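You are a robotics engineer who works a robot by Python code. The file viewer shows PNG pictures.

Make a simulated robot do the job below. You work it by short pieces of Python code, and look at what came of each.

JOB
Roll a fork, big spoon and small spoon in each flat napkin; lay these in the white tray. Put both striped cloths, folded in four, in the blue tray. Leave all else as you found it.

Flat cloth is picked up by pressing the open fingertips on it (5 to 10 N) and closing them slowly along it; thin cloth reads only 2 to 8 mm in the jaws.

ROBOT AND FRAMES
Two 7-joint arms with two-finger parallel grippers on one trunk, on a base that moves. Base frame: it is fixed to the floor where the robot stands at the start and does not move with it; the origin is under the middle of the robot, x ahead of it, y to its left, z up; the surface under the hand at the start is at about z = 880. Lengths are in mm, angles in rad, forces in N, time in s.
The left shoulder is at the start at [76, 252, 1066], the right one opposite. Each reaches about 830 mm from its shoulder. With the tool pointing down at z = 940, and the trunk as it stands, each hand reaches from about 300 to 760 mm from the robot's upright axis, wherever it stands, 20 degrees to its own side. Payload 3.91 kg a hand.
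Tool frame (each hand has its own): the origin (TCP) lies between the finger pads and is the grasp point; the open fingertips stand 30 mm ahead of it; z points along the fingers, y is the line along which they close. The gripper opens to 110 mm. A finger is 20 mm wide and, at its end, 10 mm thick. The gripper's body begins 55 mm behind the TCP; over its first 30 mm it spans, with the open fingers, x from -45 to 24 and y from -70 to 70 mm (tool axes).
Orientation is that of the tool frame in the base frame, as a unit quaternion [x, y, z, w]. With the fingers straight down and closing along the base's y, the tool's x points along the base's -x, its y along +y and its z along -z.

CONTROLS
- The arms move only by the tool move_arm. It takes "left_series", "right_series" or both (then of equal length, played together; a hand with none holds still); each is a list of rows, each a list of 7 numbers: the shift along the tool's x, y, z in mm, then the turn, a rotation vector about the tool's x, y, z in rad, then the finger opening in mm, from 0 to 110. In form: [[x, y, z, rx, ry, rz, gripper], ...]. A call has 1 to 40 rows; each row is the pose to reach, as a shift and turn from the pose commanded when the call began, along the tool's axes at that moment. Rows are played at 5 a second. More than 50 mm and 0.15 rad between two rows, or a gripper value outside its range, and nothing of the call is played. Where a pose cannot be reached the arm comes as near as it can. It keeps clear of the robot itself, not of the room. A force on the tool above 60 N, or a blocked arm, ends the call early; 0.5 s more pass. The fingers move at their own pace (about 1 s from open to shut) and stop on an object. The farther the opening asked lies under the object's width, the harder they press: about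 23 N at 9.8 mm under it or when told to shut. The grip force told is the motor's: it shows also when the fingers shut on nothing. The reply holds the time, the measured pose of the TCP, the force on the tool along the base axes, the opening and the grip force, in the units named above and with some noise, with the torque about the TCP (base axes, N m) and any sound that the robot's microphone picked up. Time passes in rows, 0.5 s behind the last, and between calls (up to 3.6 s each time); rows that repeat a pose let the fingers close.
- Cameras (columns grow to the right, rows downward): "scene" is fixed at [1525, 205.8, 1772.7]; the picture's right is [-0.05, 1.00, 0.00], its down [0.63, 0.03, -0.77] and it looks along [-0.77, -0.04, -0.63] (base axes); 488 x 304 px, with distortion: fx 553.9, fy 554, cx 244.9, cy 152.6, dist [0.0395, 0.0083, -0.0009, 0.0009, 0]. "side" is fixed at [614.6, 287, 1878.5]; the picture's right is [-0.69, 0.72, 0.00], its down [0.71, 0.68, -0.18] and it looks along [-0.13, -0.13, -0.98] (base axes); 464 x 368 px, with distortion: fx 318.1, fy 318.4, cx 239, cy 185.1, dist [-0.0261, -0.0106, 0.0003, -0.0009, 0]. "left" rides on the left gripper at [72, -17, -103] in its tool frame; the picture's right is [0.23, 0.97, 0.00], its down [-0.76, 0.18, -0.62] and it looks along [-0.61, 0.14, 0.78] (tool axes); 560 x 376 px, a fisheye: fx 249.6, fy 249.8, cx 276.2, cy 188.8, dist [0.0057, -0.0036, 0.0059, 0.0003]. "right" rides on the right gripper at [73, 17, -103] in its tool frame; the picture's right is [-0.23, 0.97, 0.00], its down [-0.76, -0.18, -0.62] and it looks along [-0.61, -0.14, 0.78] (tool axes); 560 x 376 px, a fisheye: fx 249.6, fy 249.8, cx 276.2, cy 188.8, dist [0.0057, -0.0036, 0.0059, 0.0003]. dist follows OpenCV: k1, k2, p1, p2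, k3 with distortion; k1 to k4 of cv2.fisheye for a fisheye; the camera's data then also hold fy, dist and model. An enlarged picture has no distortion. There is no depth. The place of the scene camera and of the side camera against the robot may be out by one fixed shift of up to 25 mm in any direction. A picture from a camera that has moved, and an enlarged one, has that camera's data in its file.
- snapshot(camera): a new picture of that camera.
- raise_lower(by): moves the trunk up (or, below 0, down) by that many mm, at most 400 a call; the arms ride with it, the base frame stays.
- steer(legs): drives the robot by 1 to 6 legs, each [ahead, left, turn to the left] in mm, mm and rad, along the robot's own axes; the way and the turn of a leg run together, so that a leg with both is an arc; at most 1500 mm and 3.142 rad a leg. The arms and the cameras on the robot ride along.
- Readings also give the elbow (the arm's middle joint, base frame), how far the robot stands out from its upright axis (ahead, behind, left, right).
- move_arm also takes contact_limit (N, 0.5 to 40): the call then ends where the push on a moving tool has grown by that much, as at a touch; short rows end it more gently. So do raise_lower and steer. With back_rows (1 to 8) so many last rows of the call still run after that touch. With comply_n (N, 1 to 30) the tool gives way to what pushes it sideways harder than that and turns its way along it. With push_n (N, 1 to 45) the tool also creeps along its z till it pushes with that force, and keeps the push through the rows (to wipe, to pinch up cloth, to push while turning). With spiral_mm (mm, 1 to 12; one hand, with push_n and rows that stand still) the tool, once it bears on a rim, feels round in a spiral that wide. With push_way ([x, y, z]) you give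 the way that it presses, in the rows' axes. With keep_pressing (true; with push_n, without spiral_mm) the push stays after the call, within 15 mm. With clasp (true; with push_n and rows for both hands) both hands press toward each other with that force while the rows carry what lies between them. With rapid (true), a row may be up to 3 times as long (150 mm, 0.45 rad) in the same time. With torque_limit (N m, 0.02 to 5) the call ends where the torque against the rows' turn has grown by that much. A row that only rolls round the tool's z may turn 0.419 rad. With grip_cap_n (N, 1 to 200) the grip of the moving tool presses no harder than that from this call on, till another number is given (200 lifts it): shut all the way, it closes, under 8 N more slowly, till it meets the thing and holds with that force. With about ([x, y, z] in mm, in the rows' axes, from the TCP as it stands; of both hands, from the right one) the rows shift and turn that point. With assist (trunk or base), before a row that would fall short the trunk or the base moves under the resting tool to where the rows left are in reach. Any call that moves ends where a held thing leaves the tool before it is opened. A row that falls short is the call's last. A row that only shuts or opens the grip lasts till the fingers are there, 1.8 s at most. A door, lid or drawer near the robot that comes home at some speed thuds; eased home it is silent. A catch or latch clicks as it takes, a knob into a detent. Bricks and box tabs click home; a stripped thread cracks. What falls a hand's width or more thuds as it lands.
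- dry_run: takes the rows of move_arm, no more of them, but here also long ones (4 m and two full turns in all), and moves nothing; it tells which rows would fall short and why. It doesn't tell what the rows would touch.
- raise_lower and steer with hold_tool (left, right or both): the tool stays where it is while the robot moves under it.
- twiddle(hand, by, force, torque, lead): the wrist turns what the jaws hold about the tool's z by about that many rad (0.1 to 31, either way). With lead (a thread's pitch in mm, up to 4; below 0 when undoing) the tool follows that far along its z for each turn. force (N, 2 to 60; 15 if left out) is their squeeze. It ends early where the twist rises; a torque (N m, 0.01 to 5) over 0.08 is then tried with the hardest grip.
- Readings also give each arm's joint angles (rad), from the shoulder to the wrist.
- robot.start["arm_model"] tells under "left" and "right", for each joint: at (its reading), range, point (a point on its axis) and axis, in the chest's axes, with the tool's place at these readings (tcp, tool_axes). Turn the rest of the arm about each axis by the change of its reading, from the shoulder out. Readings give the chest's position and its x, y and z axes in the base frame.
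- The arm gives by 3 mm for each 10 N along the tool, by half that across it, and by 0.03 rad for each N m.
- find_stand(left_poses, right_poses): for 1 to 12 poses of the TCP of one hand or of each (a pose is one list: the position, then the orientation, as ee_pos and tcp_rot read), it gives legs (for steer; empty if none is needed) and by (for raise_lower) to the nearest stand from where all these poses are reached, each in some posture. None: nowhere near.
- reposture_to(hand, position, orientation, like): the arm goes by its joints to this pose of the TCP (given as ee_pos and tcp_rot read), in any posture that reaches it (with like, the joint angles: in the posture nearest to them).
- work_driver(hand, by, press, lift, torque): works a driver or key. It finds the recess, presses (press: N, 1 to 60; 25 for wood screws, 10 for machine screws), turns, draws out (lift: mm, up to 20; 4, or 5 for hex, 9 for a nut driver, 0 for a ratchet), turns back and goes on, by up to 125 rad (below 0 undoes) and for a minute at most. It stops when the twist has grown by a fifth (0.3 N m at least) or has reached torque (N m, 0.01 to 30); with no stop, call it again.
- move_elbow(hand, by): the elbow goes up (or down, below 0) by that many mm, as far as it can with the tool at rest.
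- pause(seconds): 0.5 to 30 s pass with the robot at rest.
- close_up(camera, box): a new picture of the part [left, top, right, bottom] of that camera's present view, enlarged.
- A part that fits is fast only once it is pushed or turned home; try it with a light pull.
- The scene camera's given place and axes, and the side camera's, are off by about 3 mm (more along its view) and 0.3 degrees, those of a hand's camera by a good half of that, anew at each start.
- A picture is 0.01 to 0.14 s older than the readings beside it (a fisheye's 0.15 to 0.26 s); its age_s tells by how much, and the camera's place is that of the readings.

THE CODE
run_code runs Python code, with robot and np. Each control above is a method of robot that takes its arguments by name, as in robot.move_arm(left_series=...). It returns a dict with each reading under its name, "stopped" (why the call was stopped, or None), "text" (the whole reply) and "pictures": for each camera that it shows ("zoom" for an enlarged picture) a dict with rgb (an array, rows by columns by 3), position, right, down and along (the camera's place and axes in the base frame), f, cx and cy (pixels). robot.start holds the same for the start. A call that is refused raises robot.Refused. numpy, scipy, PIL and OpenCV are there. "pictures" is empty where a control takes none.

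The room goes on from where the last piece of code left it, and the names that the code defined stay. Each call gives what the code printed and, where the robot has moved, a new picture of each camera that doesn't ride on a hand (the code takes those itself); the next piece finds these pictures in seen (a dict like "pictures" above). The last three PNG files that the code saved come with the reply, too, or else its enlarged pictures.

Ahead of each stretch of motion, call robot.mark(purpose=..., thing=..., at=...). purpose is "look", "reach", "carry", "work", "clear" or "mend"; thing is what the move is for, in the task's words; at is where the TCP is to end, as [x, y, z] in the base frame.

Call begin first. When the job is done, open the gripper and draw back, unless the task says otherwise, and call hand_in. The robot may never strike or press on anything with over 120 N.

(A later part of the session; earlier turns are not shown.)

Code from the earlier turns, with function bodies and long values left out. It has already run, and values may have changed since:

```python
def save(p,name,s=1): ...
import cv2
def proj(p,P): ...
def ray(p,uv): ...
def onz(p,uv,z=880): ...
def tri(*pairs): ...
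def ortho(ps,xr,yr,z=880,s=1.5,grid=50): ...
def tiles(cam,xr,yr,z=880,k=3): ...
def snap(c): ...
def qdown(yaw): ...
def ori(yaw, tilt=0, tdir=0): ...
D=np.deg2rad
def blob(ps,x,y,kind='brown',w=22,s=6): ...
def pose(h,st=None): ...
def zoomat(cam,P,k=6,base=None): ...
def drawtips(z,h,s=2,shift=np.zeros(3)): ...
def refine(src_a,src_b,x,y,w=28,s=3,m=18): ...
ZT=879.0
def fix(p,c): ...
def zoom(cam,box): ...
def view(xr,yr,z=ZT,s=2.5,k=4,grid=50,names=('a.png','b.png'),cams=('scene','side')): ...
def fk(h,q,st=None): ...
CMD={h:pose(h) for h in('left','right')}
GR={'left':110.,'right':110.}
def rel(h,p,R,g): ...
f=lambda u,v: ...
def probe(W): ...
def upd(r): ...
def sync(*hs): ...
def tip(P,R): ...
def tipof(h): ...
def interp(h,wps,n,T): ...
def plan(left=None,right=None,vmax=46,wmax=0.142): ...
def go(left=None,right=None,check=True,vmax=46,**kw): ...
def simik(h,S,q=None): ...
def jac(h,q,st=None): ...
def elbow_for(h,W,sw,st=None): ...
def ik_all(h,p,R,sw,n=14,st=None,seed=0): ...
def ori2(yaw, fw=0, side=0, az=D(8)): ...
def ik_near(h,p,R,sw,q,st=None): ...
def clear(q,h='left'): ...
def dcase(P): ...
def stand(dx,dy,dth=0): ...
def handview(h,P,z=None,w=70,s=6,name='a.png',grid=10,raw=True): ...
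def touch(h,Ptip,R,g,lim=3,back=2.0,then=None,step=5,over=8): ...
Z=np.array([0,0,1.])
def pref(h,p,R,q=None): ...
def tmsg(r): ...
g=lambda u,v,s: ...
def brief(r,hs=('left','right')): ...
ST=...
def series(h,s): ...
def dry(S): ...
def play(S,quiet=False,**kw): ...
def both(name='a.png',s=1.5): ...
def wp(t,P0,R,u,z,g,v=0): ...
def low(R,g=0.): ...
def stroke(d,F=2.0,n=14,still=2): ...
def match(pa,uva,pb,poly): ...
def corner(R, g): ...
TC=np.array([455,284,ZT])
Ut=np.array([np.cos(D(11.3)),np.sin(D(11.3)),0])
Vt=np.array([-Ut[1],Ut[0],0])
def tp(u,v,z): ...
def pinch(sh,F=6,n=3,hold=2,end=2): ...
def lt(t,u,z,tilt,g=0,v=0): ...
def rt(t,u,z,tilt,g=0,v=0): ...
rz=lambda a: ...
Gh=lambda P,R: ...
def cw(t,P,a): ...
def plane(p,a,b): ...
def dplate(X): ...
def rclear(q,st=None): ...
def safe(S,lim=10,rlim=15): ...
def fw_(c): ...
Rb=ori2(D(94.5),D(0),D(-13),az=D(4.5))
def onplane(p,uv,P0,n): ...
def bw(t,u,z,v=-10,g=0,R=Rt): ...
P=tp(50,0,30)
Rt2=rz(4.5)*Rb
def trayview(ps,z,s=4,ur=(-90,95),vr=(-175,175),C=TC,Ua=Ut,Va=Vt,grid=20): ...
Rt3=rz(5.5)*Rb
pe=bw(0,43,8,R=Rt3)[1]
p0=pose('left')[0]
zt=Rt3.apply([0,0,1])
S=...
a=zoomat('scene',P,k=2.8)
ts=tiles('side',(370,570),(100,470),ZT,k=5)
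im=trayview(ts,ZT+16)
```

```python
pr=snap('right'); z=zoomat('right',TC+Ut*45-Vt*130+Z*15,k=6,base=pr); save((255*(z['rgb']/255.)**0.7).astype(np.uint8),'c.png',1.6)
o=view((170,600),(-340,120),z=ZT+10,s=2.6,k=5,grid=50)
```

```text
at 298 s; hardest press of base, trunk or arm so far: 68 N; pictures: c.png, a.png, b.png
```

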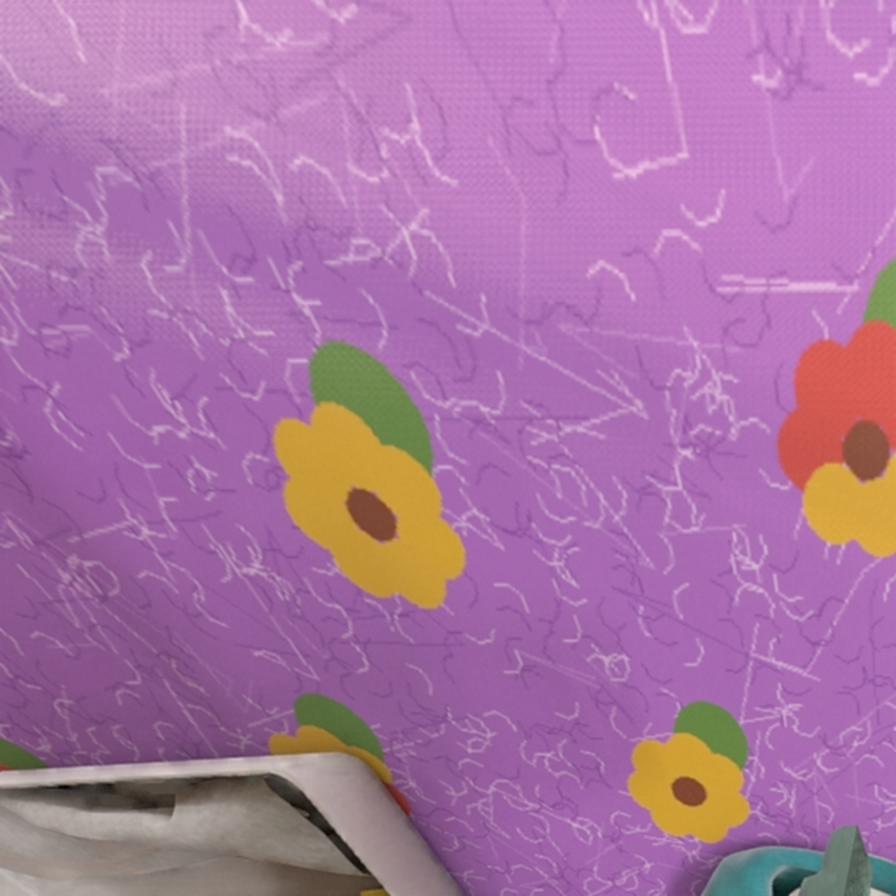

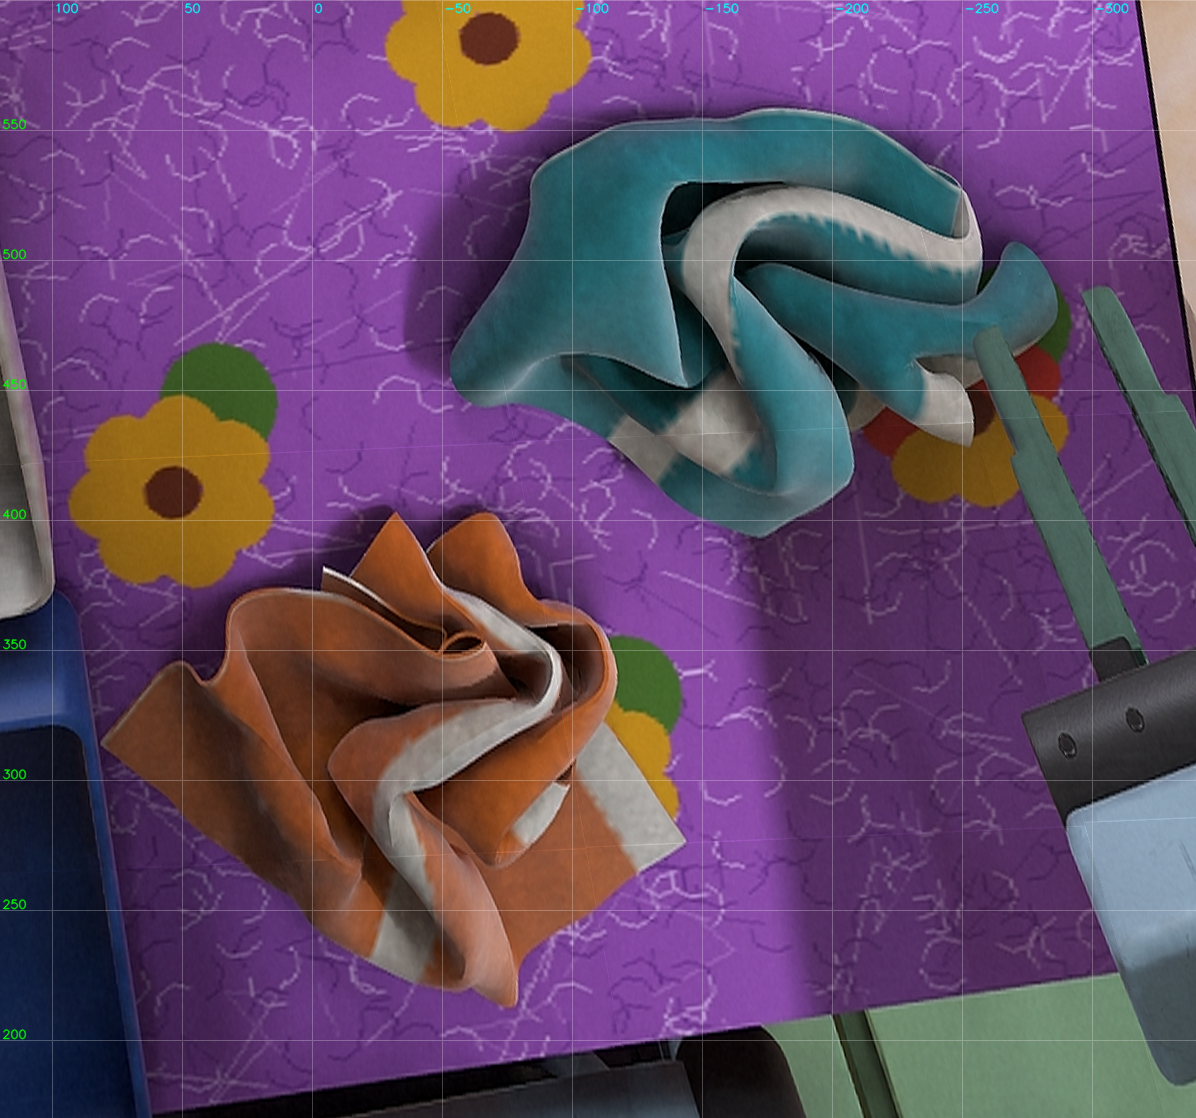

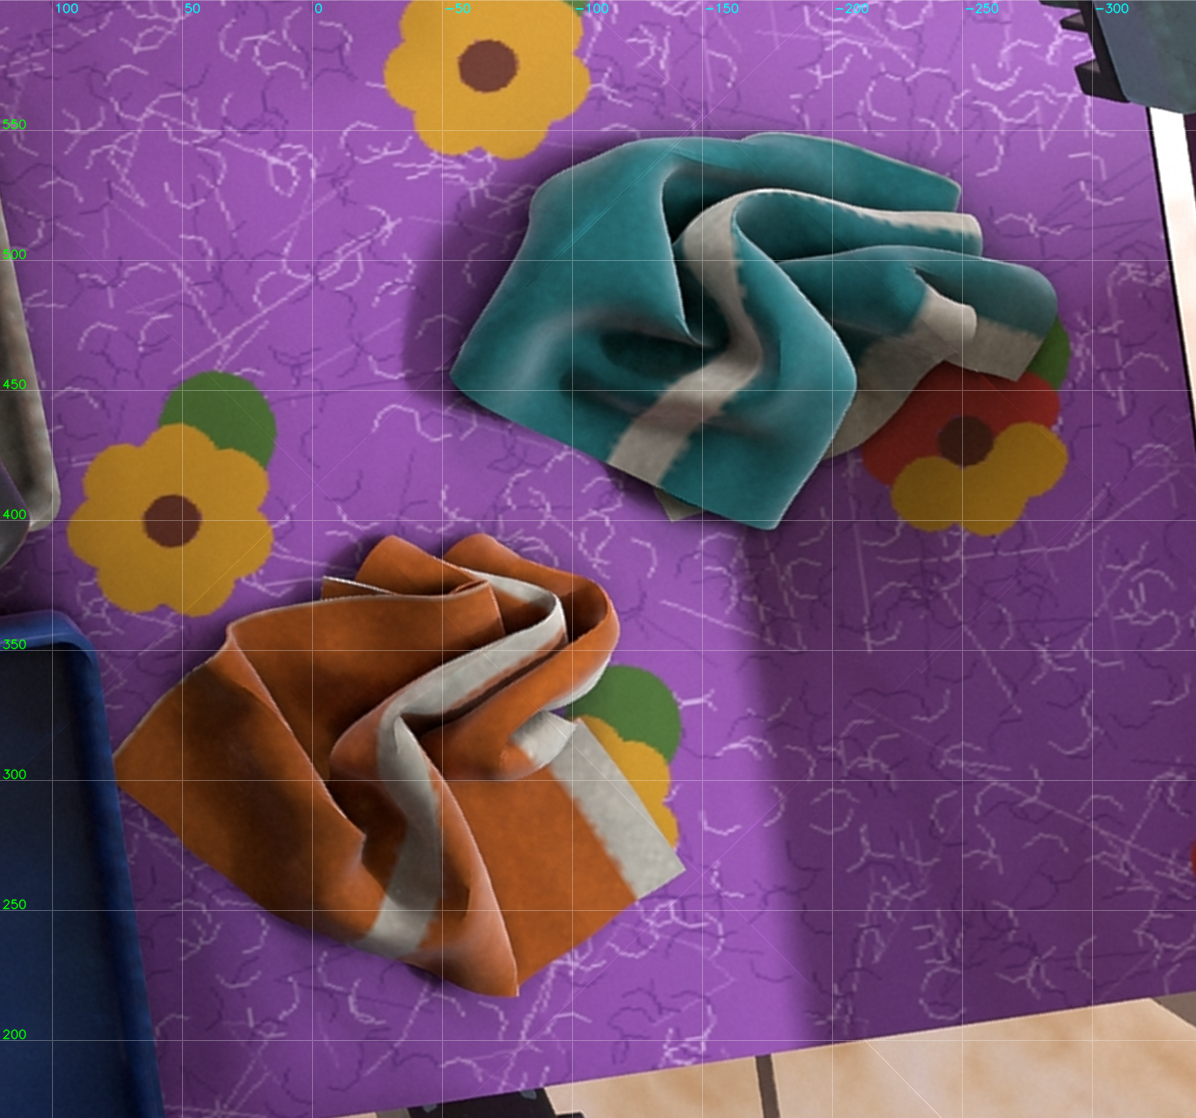

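```python
s=snap('scene'); z=zoom('scene',[0,0,244,152]); save(z['rgb'],'a.png',2)
z=zoom('scene',[244,0,488,152]); save(z['rgb'],'b.png',2)
z1=zoom('side',[120,0,464,270]); save(z1['rgb'],'c.png',2)
zs=zoom('side',[0,0,200,6]); print('plate base near corner',onz(zs,g(838,62,2),848).round(), 'table corner',onz(zs,g(866,68,2),846).round())
print(ST['stands out'],ST['robot x, y, heading'],ST['trunk travel left (down, up)'])
```

```text
plate base near corner [ 115. -480.  848.] table corner [ 102. -461.  846.]
[590.0, 280.0, 520.0, 570.0] [80.9, -34.5, 0.182] [-430.0, 84.0]
at 298 s; hardest press of base, trunk or arm so far: 68 N; pictures: a.png, b.png, c.png
```

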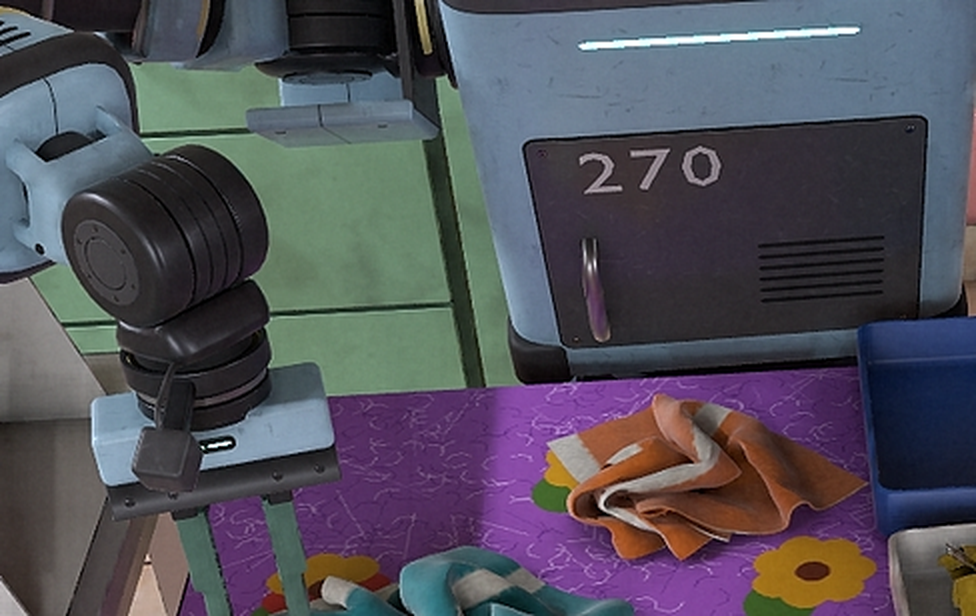

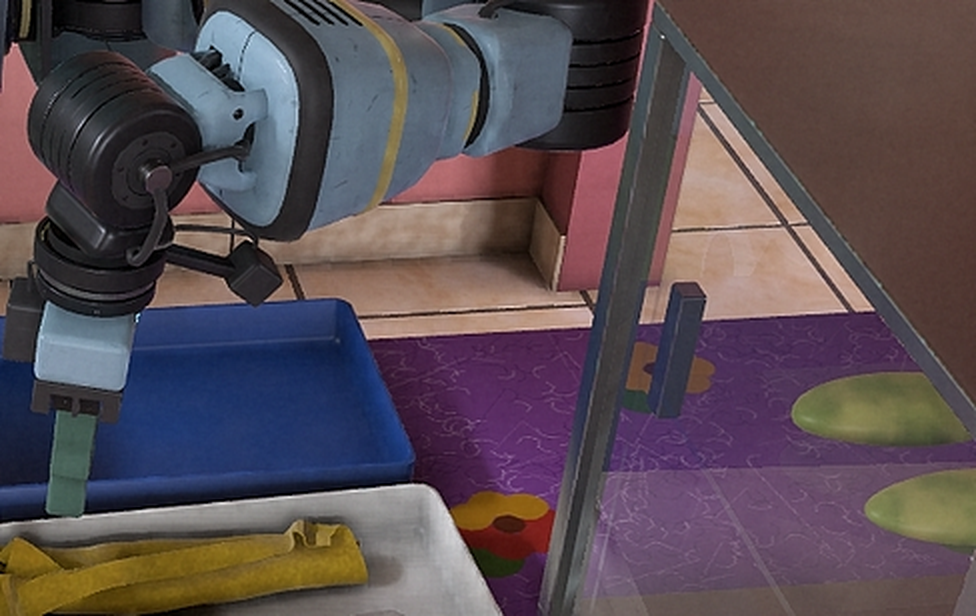

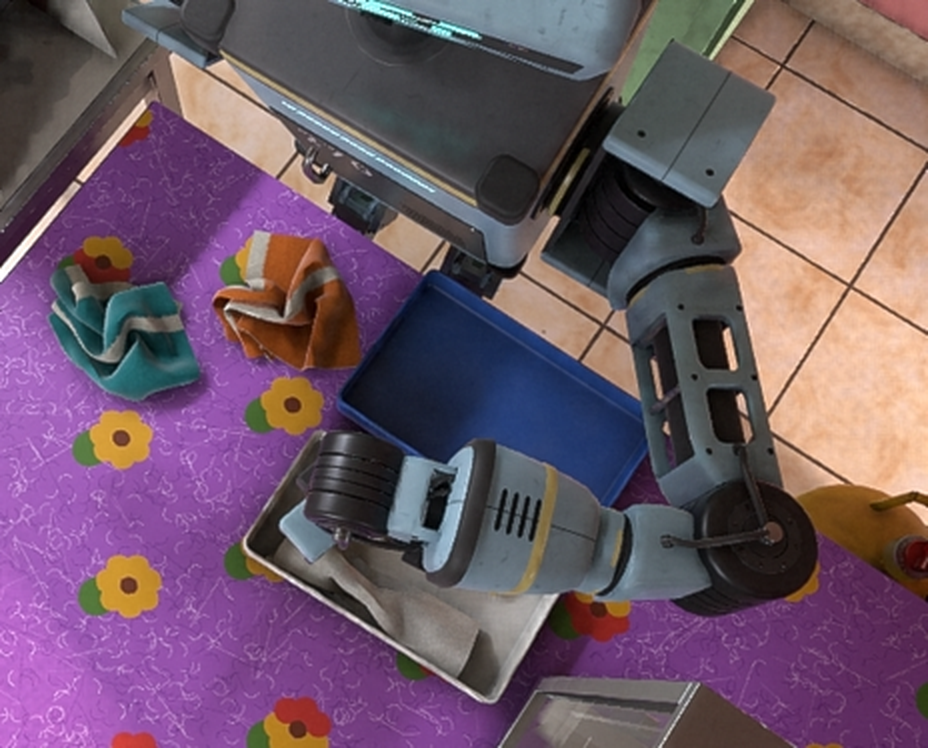

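```python
zb=zoom('scene',[244,0,488,152]); print('wall foot',onz(zb,g(300,262,2),0).round(),onz(zb,g(528,250,2),0).round())
print('cabinet edge ray',[onz(z1,g(718,57,2),h).round() for h in(0,80,400,800)],[onz(z1,g(750,0,2),h).round() for h in(0,400,800,900)])
print('wall foot side',onz(z1,g(900,75,2),0).round(),onz(z1,g(790,0,2),0).round())
st0=robot.start['pictures']; save(np.hstack([st0['left']['rgb'],st0['right']['rgb']]),'a.png',1.5)
save(st0['side']['rgb'],'b.png',2); save(st0['scene']['rgb'],'c.png',2)
```

```text
wall foot [-1522.   530.     0.] [-1574.   888.     0.]
cabinet edge ray [array([-1205.,   -23.,     0.]), array([-1127.,    -9.,    80.]), array([-817.,   45.,  400.]), array([-430.,  112.,  800.])] [array([-1393.,   -68.,     0.]), array([-966.,    9.,  400.]), array([-538.,   86.,  800.]), array([-431.,  106.,  900.])]
wall foot side [-1485.   343.     0.] [-1465.     7.    -0.]
at 298 s; hardest press of base, trunk or arm so far: 68 N; pictures: a.png, b.png, c.png
```

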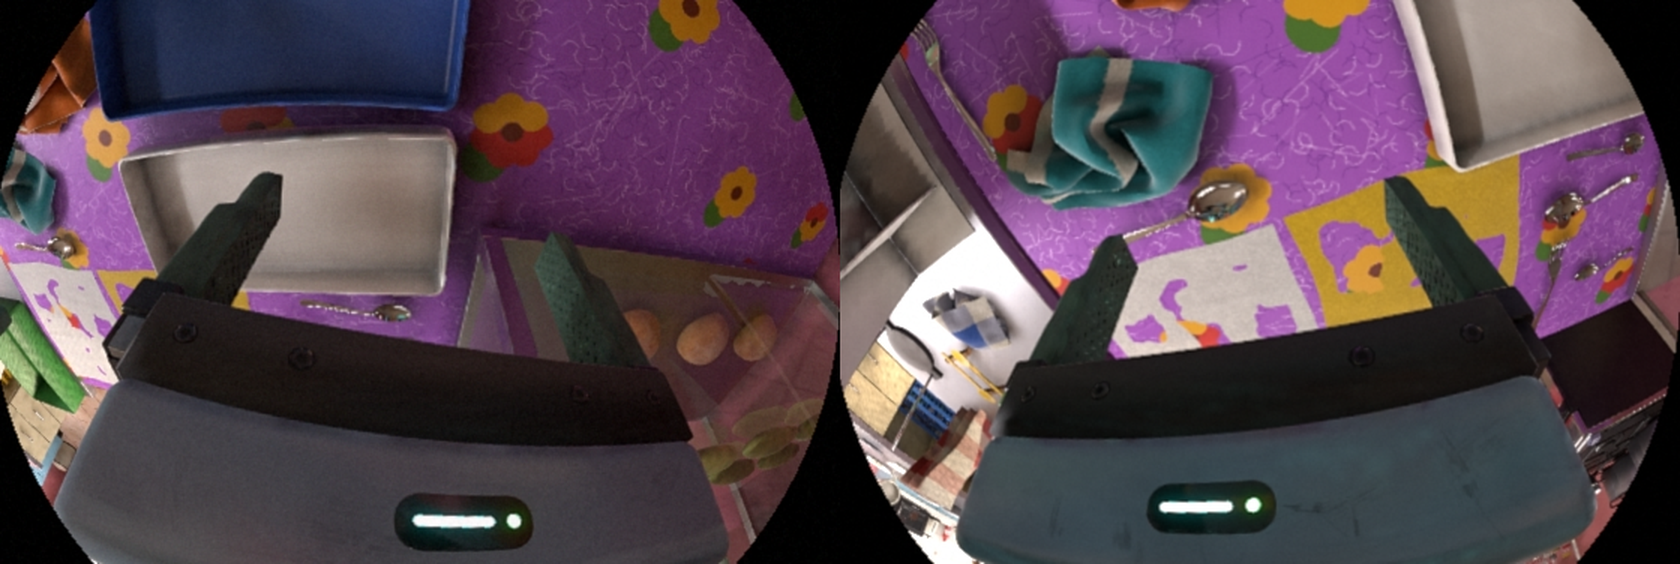

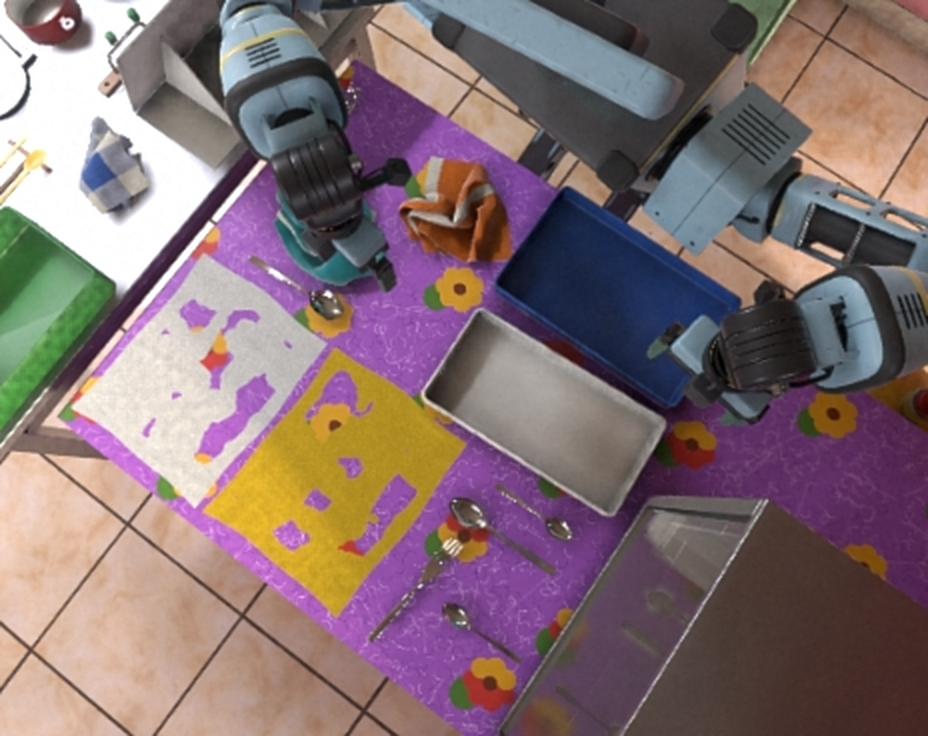

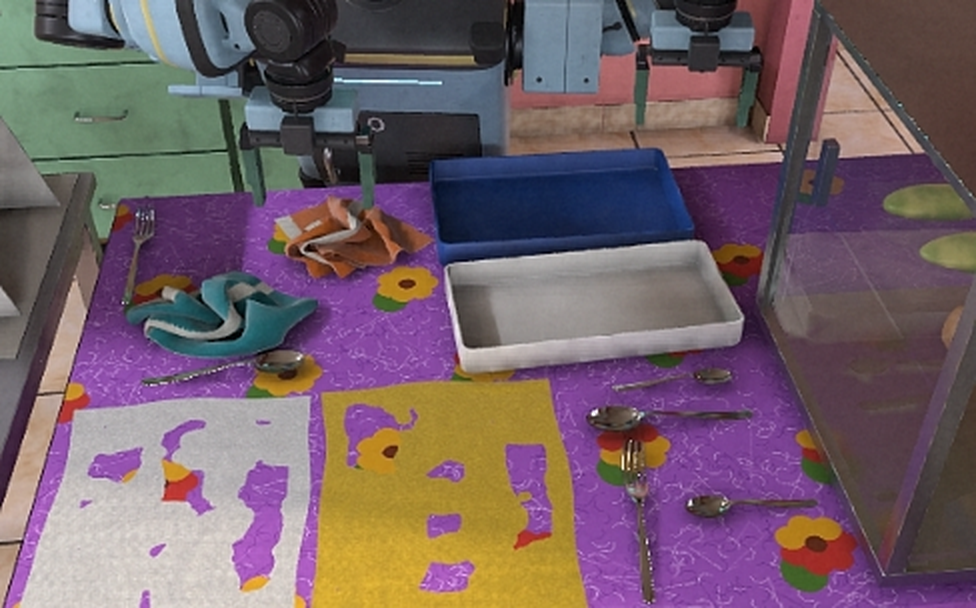

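```python
def tryst(bx,by,th,poses,dz=0):
    b=ST['robot x, y, heading']; st=stand(bx-b[0],by-b[1],th-b[2]); st['chest position']=st['chest position']+Z*dz
    ST0=dict(ST); ST.update(st); out=[]
    try:
        for h,P_,R_ in poses:
            q0=np.array(ST[h+'_joint angles']); best=None
            for sw in range(40,101,6):
                q,mg=ik_near(h,tip(np.array(P_,float),R_),R_,D(sw),q0)
                if q is not None and mg>-1 and (best is None or abs(q[2]+2.1)<abs(best[0][2]+2.1)): best=(q,mg)
            out.append(None if best is None else (round(float(best[1]),2),round(rclear(best[0]) if h=='right' else clear(best[0]))))
    finally: ST.update(ST0)
    return out
poses=[('right',(272,-118,ZT),ori(D(36))),('left',(296,48,ZT),ori(D(-42))),('right',(245,-190,ZT+10),ori(D(8))),('left',(217,10,ZT+10),ori(D(8))),
       ('right',(300,-190,ZT+340),ori(D(8))),('left',(270,10,ZT+340),ori(D(8))),
       ('left',(160,315,ZT+10),ori(D(98))),('left',(310,335,ZT+10),ori(D(98))),('left',(180,160,ZT+10),ori(D(98))),('right',(468,-250,ZT),ori(D(8))),('left',(480,0,ZT),ori(D(8)))]
for c in[(-110,10,.10),(-110,40,.14),(-150,20,.14),(-150,20,.05),(-80,20,.14)]:
    print(c,tryst(*c,poses))
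```

```text
(-110, 10, 0.1) [(0.26, 67), (0.46, 190), (0.09, 15), (0.37, 232), (-0.06, 187), (0.01, 336), (-0.02, 239), (0.4, 129), (0.1, 167), (0.51, 32), (0.14, 283)]
(-110, 40, 0.14) [(0.18, 69), (0.39, 193), (0.04, 18), (0.21, 252), (-0.13, 185), (0.05, 331), (-0.0, 239), (0.46, 129), (0.18, 161), (0.46, 41), None]
(-150, 20, 0.14) [(0.34, 71), (0.42, 228), (0.19, 19), (0.31, 260), (-0.07, 199), (0.08, 362), (0.14, 239), (0.49, 129), (0.28, 209), (0.53, 47), None]
(-150, 20, 0.05) [(0.43, 73), (0.45, 209), (0.27, 48), (0.4, 246), (-0.02, 212), (0.05, 349), (0.07, 239), (0.43, 129), (0.2, 189), (0.44, 69), None]
(-80, 20, 0.14) [(0.11, 66), (0.45, 174), (-0.05, 13), (0.25, 242), (-0.24, 187), (0.0, 320), (-0.09, 239), (0.41, 129), (0.05, 141), (0.43, 30), (0.13, 256)]
at 298 s; hardest press of base, trunk or arm so far: 68 N; pictures: none, as the robot has not moved
```

```python
dr=lambda a:np.array([np.cos(D(a)),np.sin(D(a)),0.])
robot.mark(purpose='reach',thing='orange striped cloth',at=[293.,47.,915.])
r=upd(robot.steer(legs=[[-217.4,82.5,-0.112]])); sync(); brief(r); print(ST['robot x, y, heading'])
A1=np.array([262.4,-147,ZT]); B1=np.array([303,77,ZT])
PR=A1+dr(126)*27+dr(34)*13; PLf=B1+dr(-132)*27+dr(-44)*13
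RR=ori(D(36)); RL=ori(D(-42))
S=plan(left=[(9,np.array([300,120,1010.]),ori(D(10)),30),(16,tip(PLf+Z*42,RL),RL,30)],right=[(16,tip(PR+Z*36,RR),RR,30)])
print(len(S['left']),PR,PLf); safe(S)
print(simik('left',S['left'])[-1])
```

```text
t 300.6 stopped: None
left [283.1, 214.9, 1048.0] F [-1.2, -0.9, 0.4] grip 32.8 0.1 elbow [134.8, 500.0, 1204.1] q [2.11, 0.76, -1.52, 1.99, 1.75, -1.58, -0.61]
right [368.2, -215.0, 1041.2] F [-0.1, -0.4, -0.3] grip 27.5 0.0 elbow [153.0, -450.0, 1281.0] q [2.54, 0.87, -2.12, 1.87, -1.32, 1.31, 0.7]
   MSG ['hardest press of base, trunk or arm so far', 'stops so far']
[-143.8, 19.9, 0.073]
21 [ 257.30728663 -117.88703341  879.        ] [294.28489103  47.9045309  879.        ]
plate clearance 101 end q [ 2.38  0.67 -2.14  2.19 -1.49  1.14  0.86]
case clearance 175
(array([ 1.94710003,  0.2339325 , -1.61606812,  1.72275198,  1.53110226,
       -1.52366957, -2.45749488]), array([ 217.7425915 ,  346.52659595, 1156.68513989]), np.float64(2.0530460765055587e-05))
at 301 s; hardest press of base, trunk or arm so far: 68 N; pictures: scene, side
```

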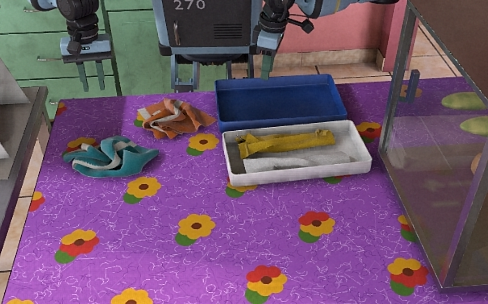

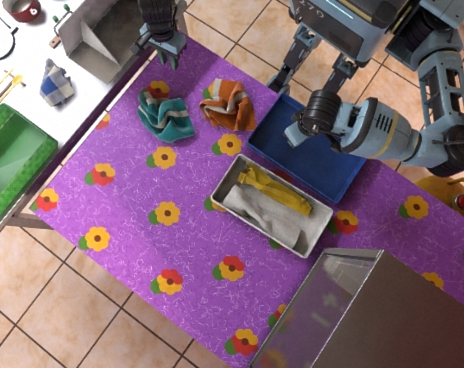

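```python
RL=ori(D(140)); RR=ori(D(34))
S=plan(left=[(6,np.array([296,95,1000.]),ori(D(120)),30),(11,tip(PLf+Z*30,RL),RL,30)],right=[(11,tip(PR+Z*24,RR),RR,30)])
print(len(S['left'])); safe(S)
play(S)
handview('left',PLf,z=ZT+4,w=60,s=5,name='a.png'); handview('right',PR,z=ZT-2,w=60,s=5,name='b.png')
b=zoomat('scene',np.array([290,-40,ZT+30]),k=3.5); save(b['rgb'],'c.png',1.8)
print(tipof('left'),tipof('right'))
```

```text
13
plate clearance 99 end q [ 2.36  0.66 -2.16  2.18 -1.52  1.12  0.9 ]
case clearance 176
t 303.6 stopped: None
left [294.7, 48.4, 938.8] F [-0.9, -0.4, 0.2] grip 29.9 0.0 elbow [218.1, 345.0, 1166.0] q [1.98, 0.23, -1.69, 1.72, 1.55, -1.45, 0.72]
right [256.7, -118.2, 932.4] F [0.2, 0.0, 0.1] grip 30.4 0.0 elbow [207.0, -393.9, 1254.0] q [2.34, 0.66, -2.15, 2.18, -1.52, 1.12, 0.9]
   MSG ['hardest press of base, trunk or arm so far', 'stops so far']
[294.77686899  48.43594421 908.80012001] [ 256.66493209 -118.08518861  902.40024019]
at 304 s; hardest press of base, trunk or arm so far: 68 N; pictures: scene, side, a.png, b.png, c.png
```

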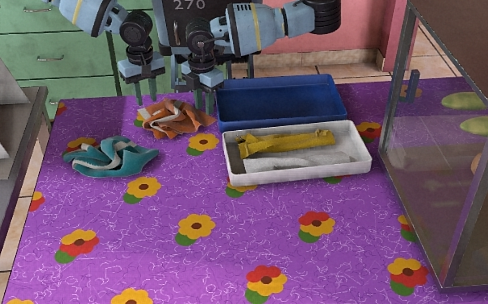

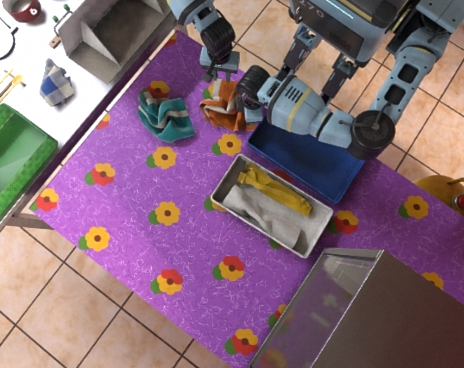

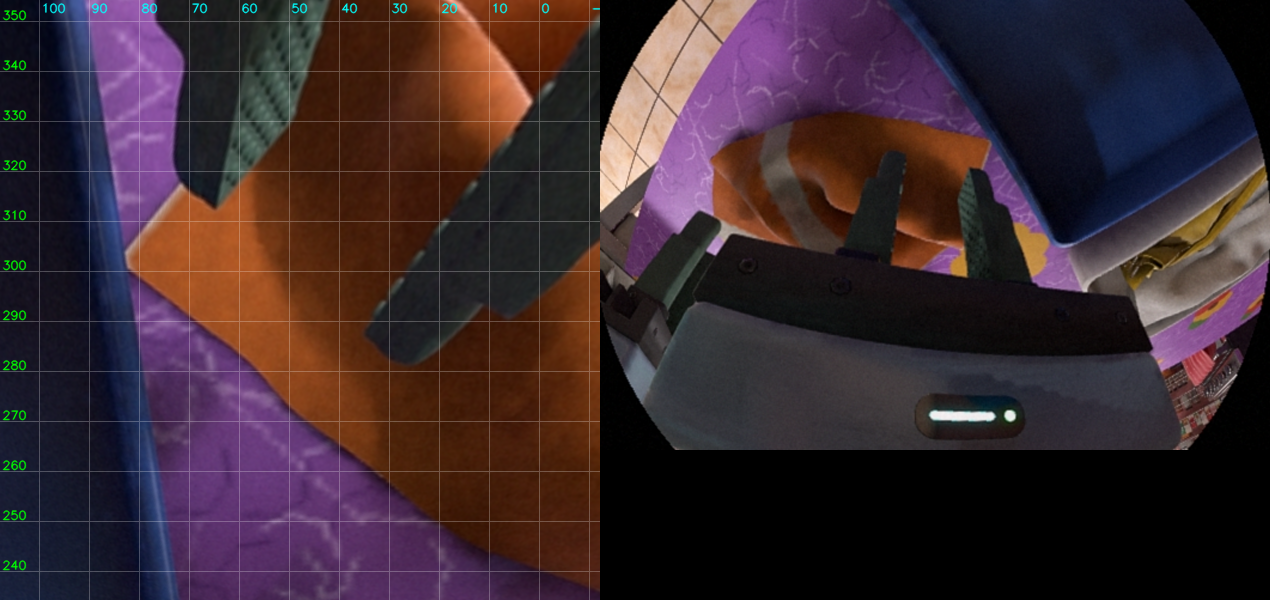

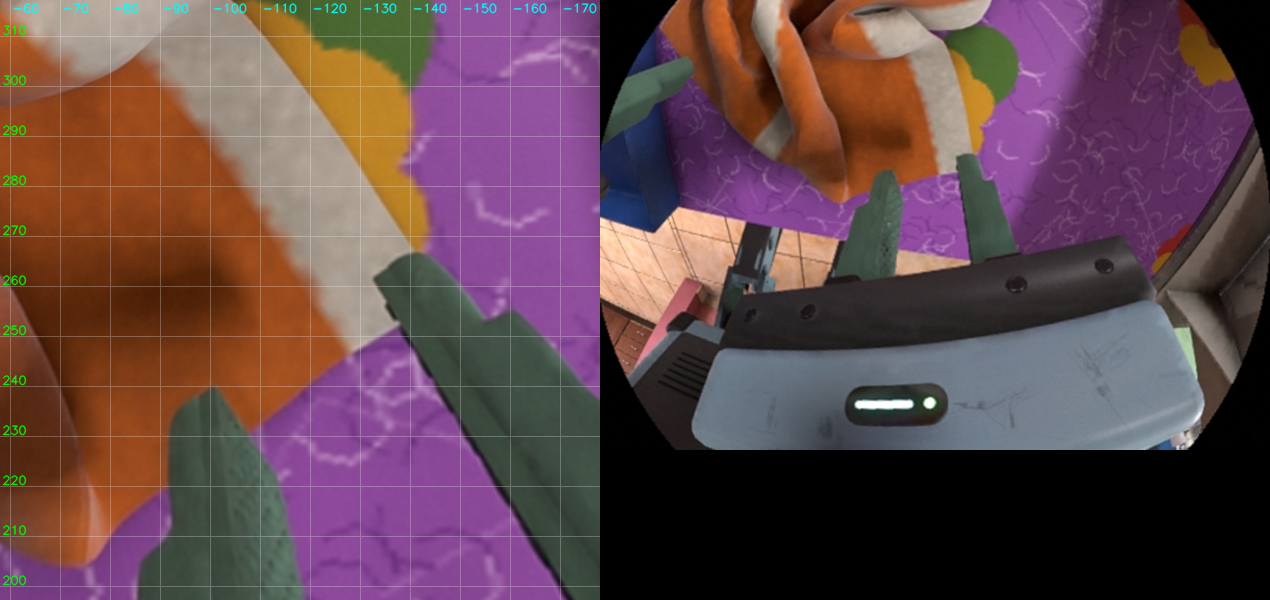

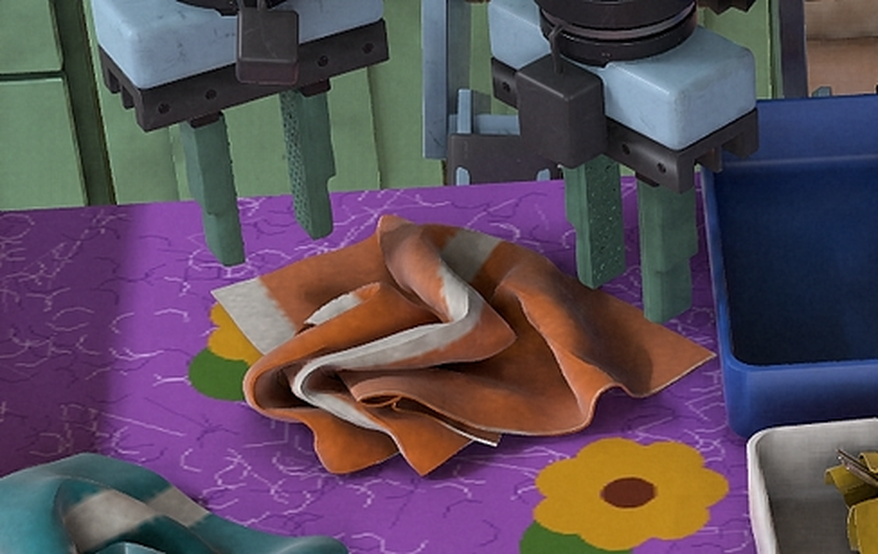

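```python
PLf=np.array([295.6,52.7,ZT+4]); PR=np.array([252.7,-117.3,ZT-2])
S=plan(left=[(4,tip(PLf+Z*4,RL),RL,30)],right=[(4,tip(PR+Z*4,RR),RR,30)])
robot.mark(purpose='reach',thing='orange striped cloth',at=[float(x) for x in S['left'][-1][0]])
play(S,quiet=True)
pinch({'left':dr(-128)*6,'right':dr(124)*6},F=7,n=3,hold=2,end=2)
b=zoomat('scene',np.array([290,-40,ZT+30]),k=3.5); save(b['rgb'],'c.png',1.8); both('a.png')
```

```text
t 306.5 stopped: None
left [292.8, 48.1, 914.0] F [0.0, 0.2, 4.6] grip 2.3 8.5 elbow [218.0, 343.1, 1155.0] q [1.95, 0.22, -1.73, 1.71, 1.52, -1.41, 0.73]
right [249.5, -112.3, 908.7] F [-0.1, -1.3, 8.3] grip 1.8 7.5 elbow [216.0, -384.9, 1240.1] q [2.29, 0.63, -2.17, 2.19, -1.6, 1.09, 0.97]
   MSG ['left_mean force', 'right_mean force', 'hardest press of base, trunk or arm so far', 'stops so far']
left tip [292.9  48.1 884. ]
right tip [ 249.7 -112.2  878.7]
at 307 s; hardest press of base, trunk or arm so far: 68 N; pictures: scene, side, c.png, a.png
```

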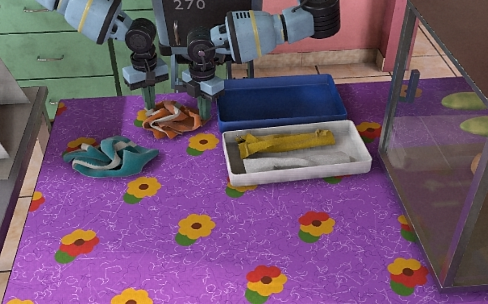

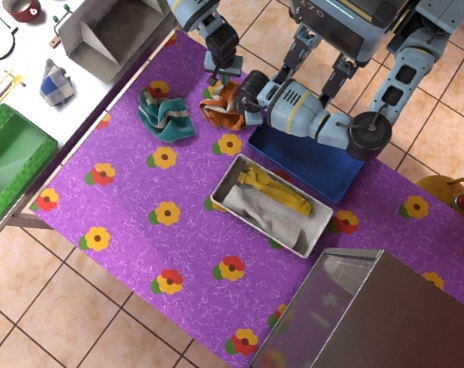

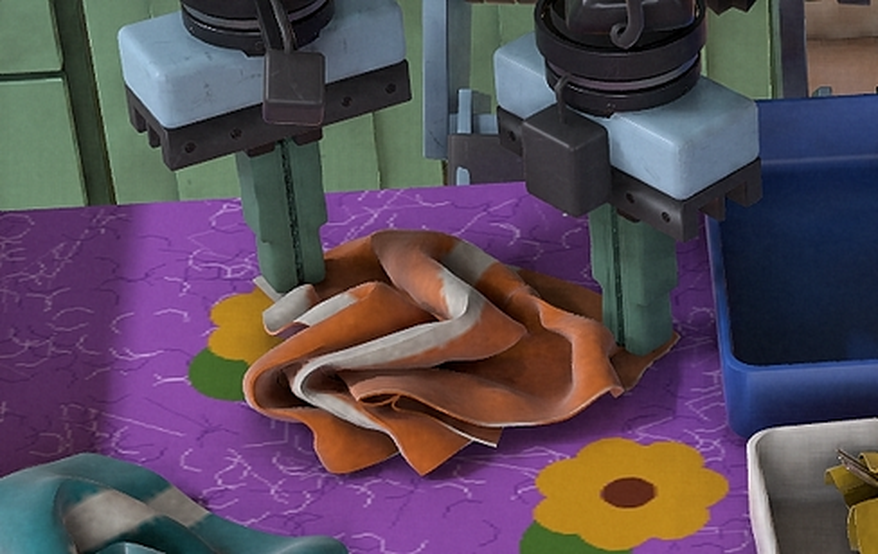

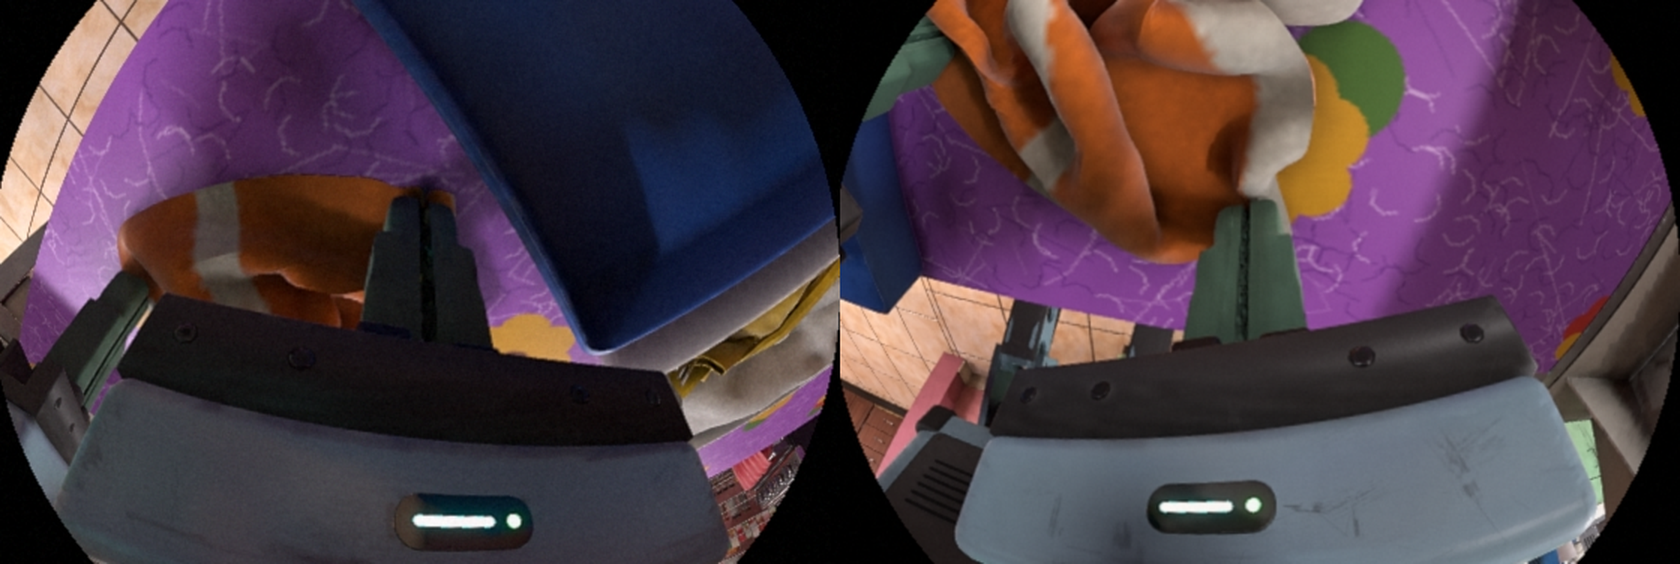

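```python
def hw(h,t,C,s,z,g=0,tin=10,fw=0,az=8,dz=0,du=0):
    Ua=dr(az); Va=dr(az+90); sg=1 if h=='left' else -1
    R=ori2(D(az+(180 if h=='left' else 0)),D(fw),D(-sg*tin),az=D(az))
    Pt=np.array([C[0],C[1],ZT+z+dz+(4 if h=='left' else -2)])+Va*sg*s/2+Ua*du
    return (t,tip(Pt,R),R,g)
def hh(*wps,**kw):
    return plan(left=[hw('left',*w,**kw) for w in wps],right=[hw('right',*w,**kw) for w in wps])
S=plan(left=[(2,CMD['left'][0]+Z*25,RL,0),hw('left',11,(265,-65),180,170)],right=[(2,CMD['right'][0]+Z*25,RR,0),hw('right',11,(265,-65),180,170)])
safe(S)
robot.mark(purpose='work',thing='orange striped cloth',at=[float(x) for x in S['left'][-1][0]])
play(S)
b=zoomat('scene',np.array([280,-65,ZT+100]),k=2.6); save(b['rgb'],'c.png',1.8); both('a.png')
```

```text
plate clearance 99 end q [ 2.6   0.92 -2.01  2.11 -1.13  1.31  1.  ]
case clearance 184
t 308.4 stopped: stopped in row 6 (right hand): the held thing left the tool; the commanded pose is now the measured one
left [277.1, 41.1, 1008.4] F [-1.0, -0.5, 0.6] grip 2.2 8.6 elbow [213.8, 355.1, 1202.0] q [2.08, 0.26, -1.6, 1.79, 1.68, -1.49, 1.08]
right [260.4, -130.4, 1002.5] F [0.4, 0.2, -0.2] grip 0.0 0.1 elbow [175.9, -426.0, 1277.0] q [2.46, 0.78, -2.06, 2.19, -1.33, 1.21, 0.94]
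   MSG ['hardest press of base, trunk or arm so far', 'stops so far', 'stopped in row 6 (right hand)']
at 308 s; hardest press of base, trunk or arm so far: 68 N; pictures: scene, side, c.png, a.png
```

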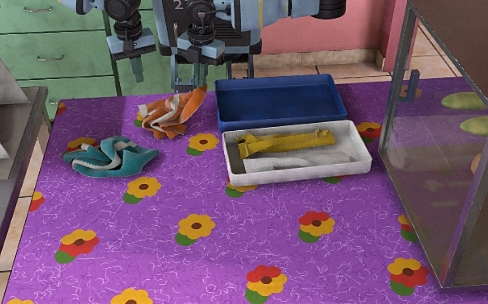

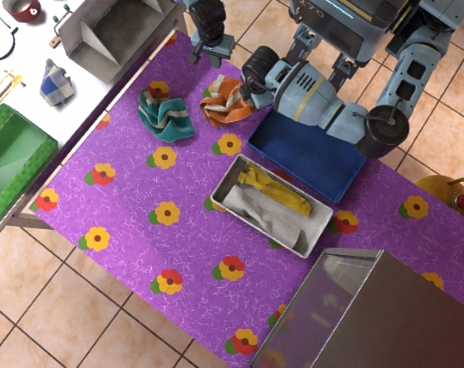

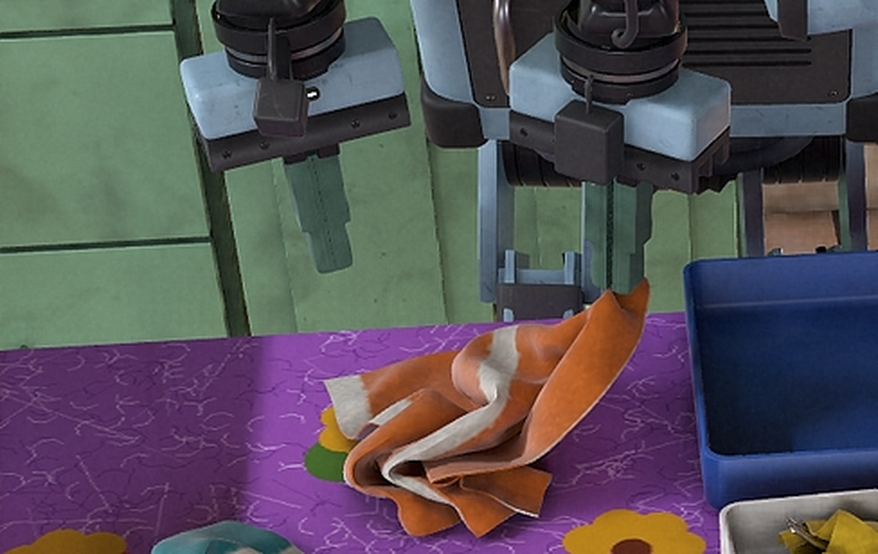

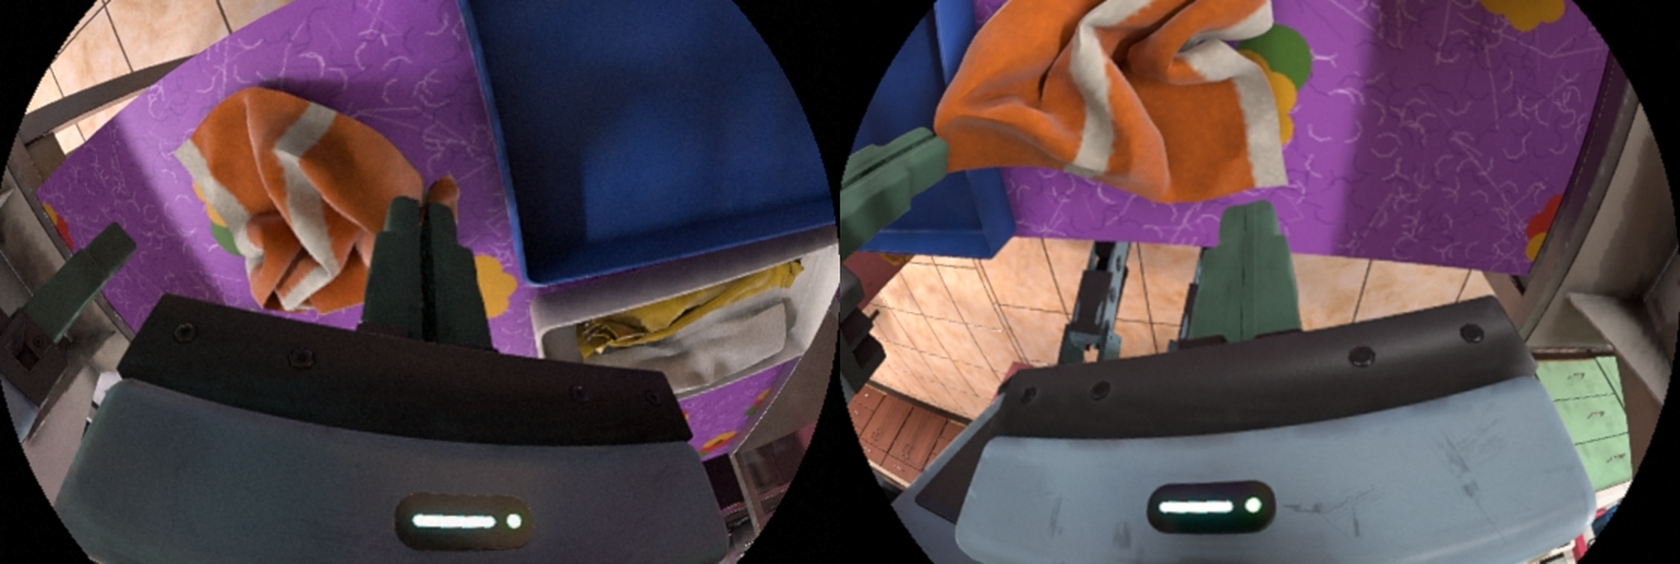

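```python
sync(); GR['right']=0.
handview('right',np.array([265,-115,ZT-1.]),w=80,s=4.5,name='a.png')
ts=tiles('side',(180,400),(-200,60),ZT,k=5); save(ortho(ts,(185,345),(-195,-35),z=ZT+1,s=4.5,grid=10),'b.png')
```

```text
at 308 s; hardest press of base, trunk or arm so far: 68 N; pictures: a.png, b.png
```

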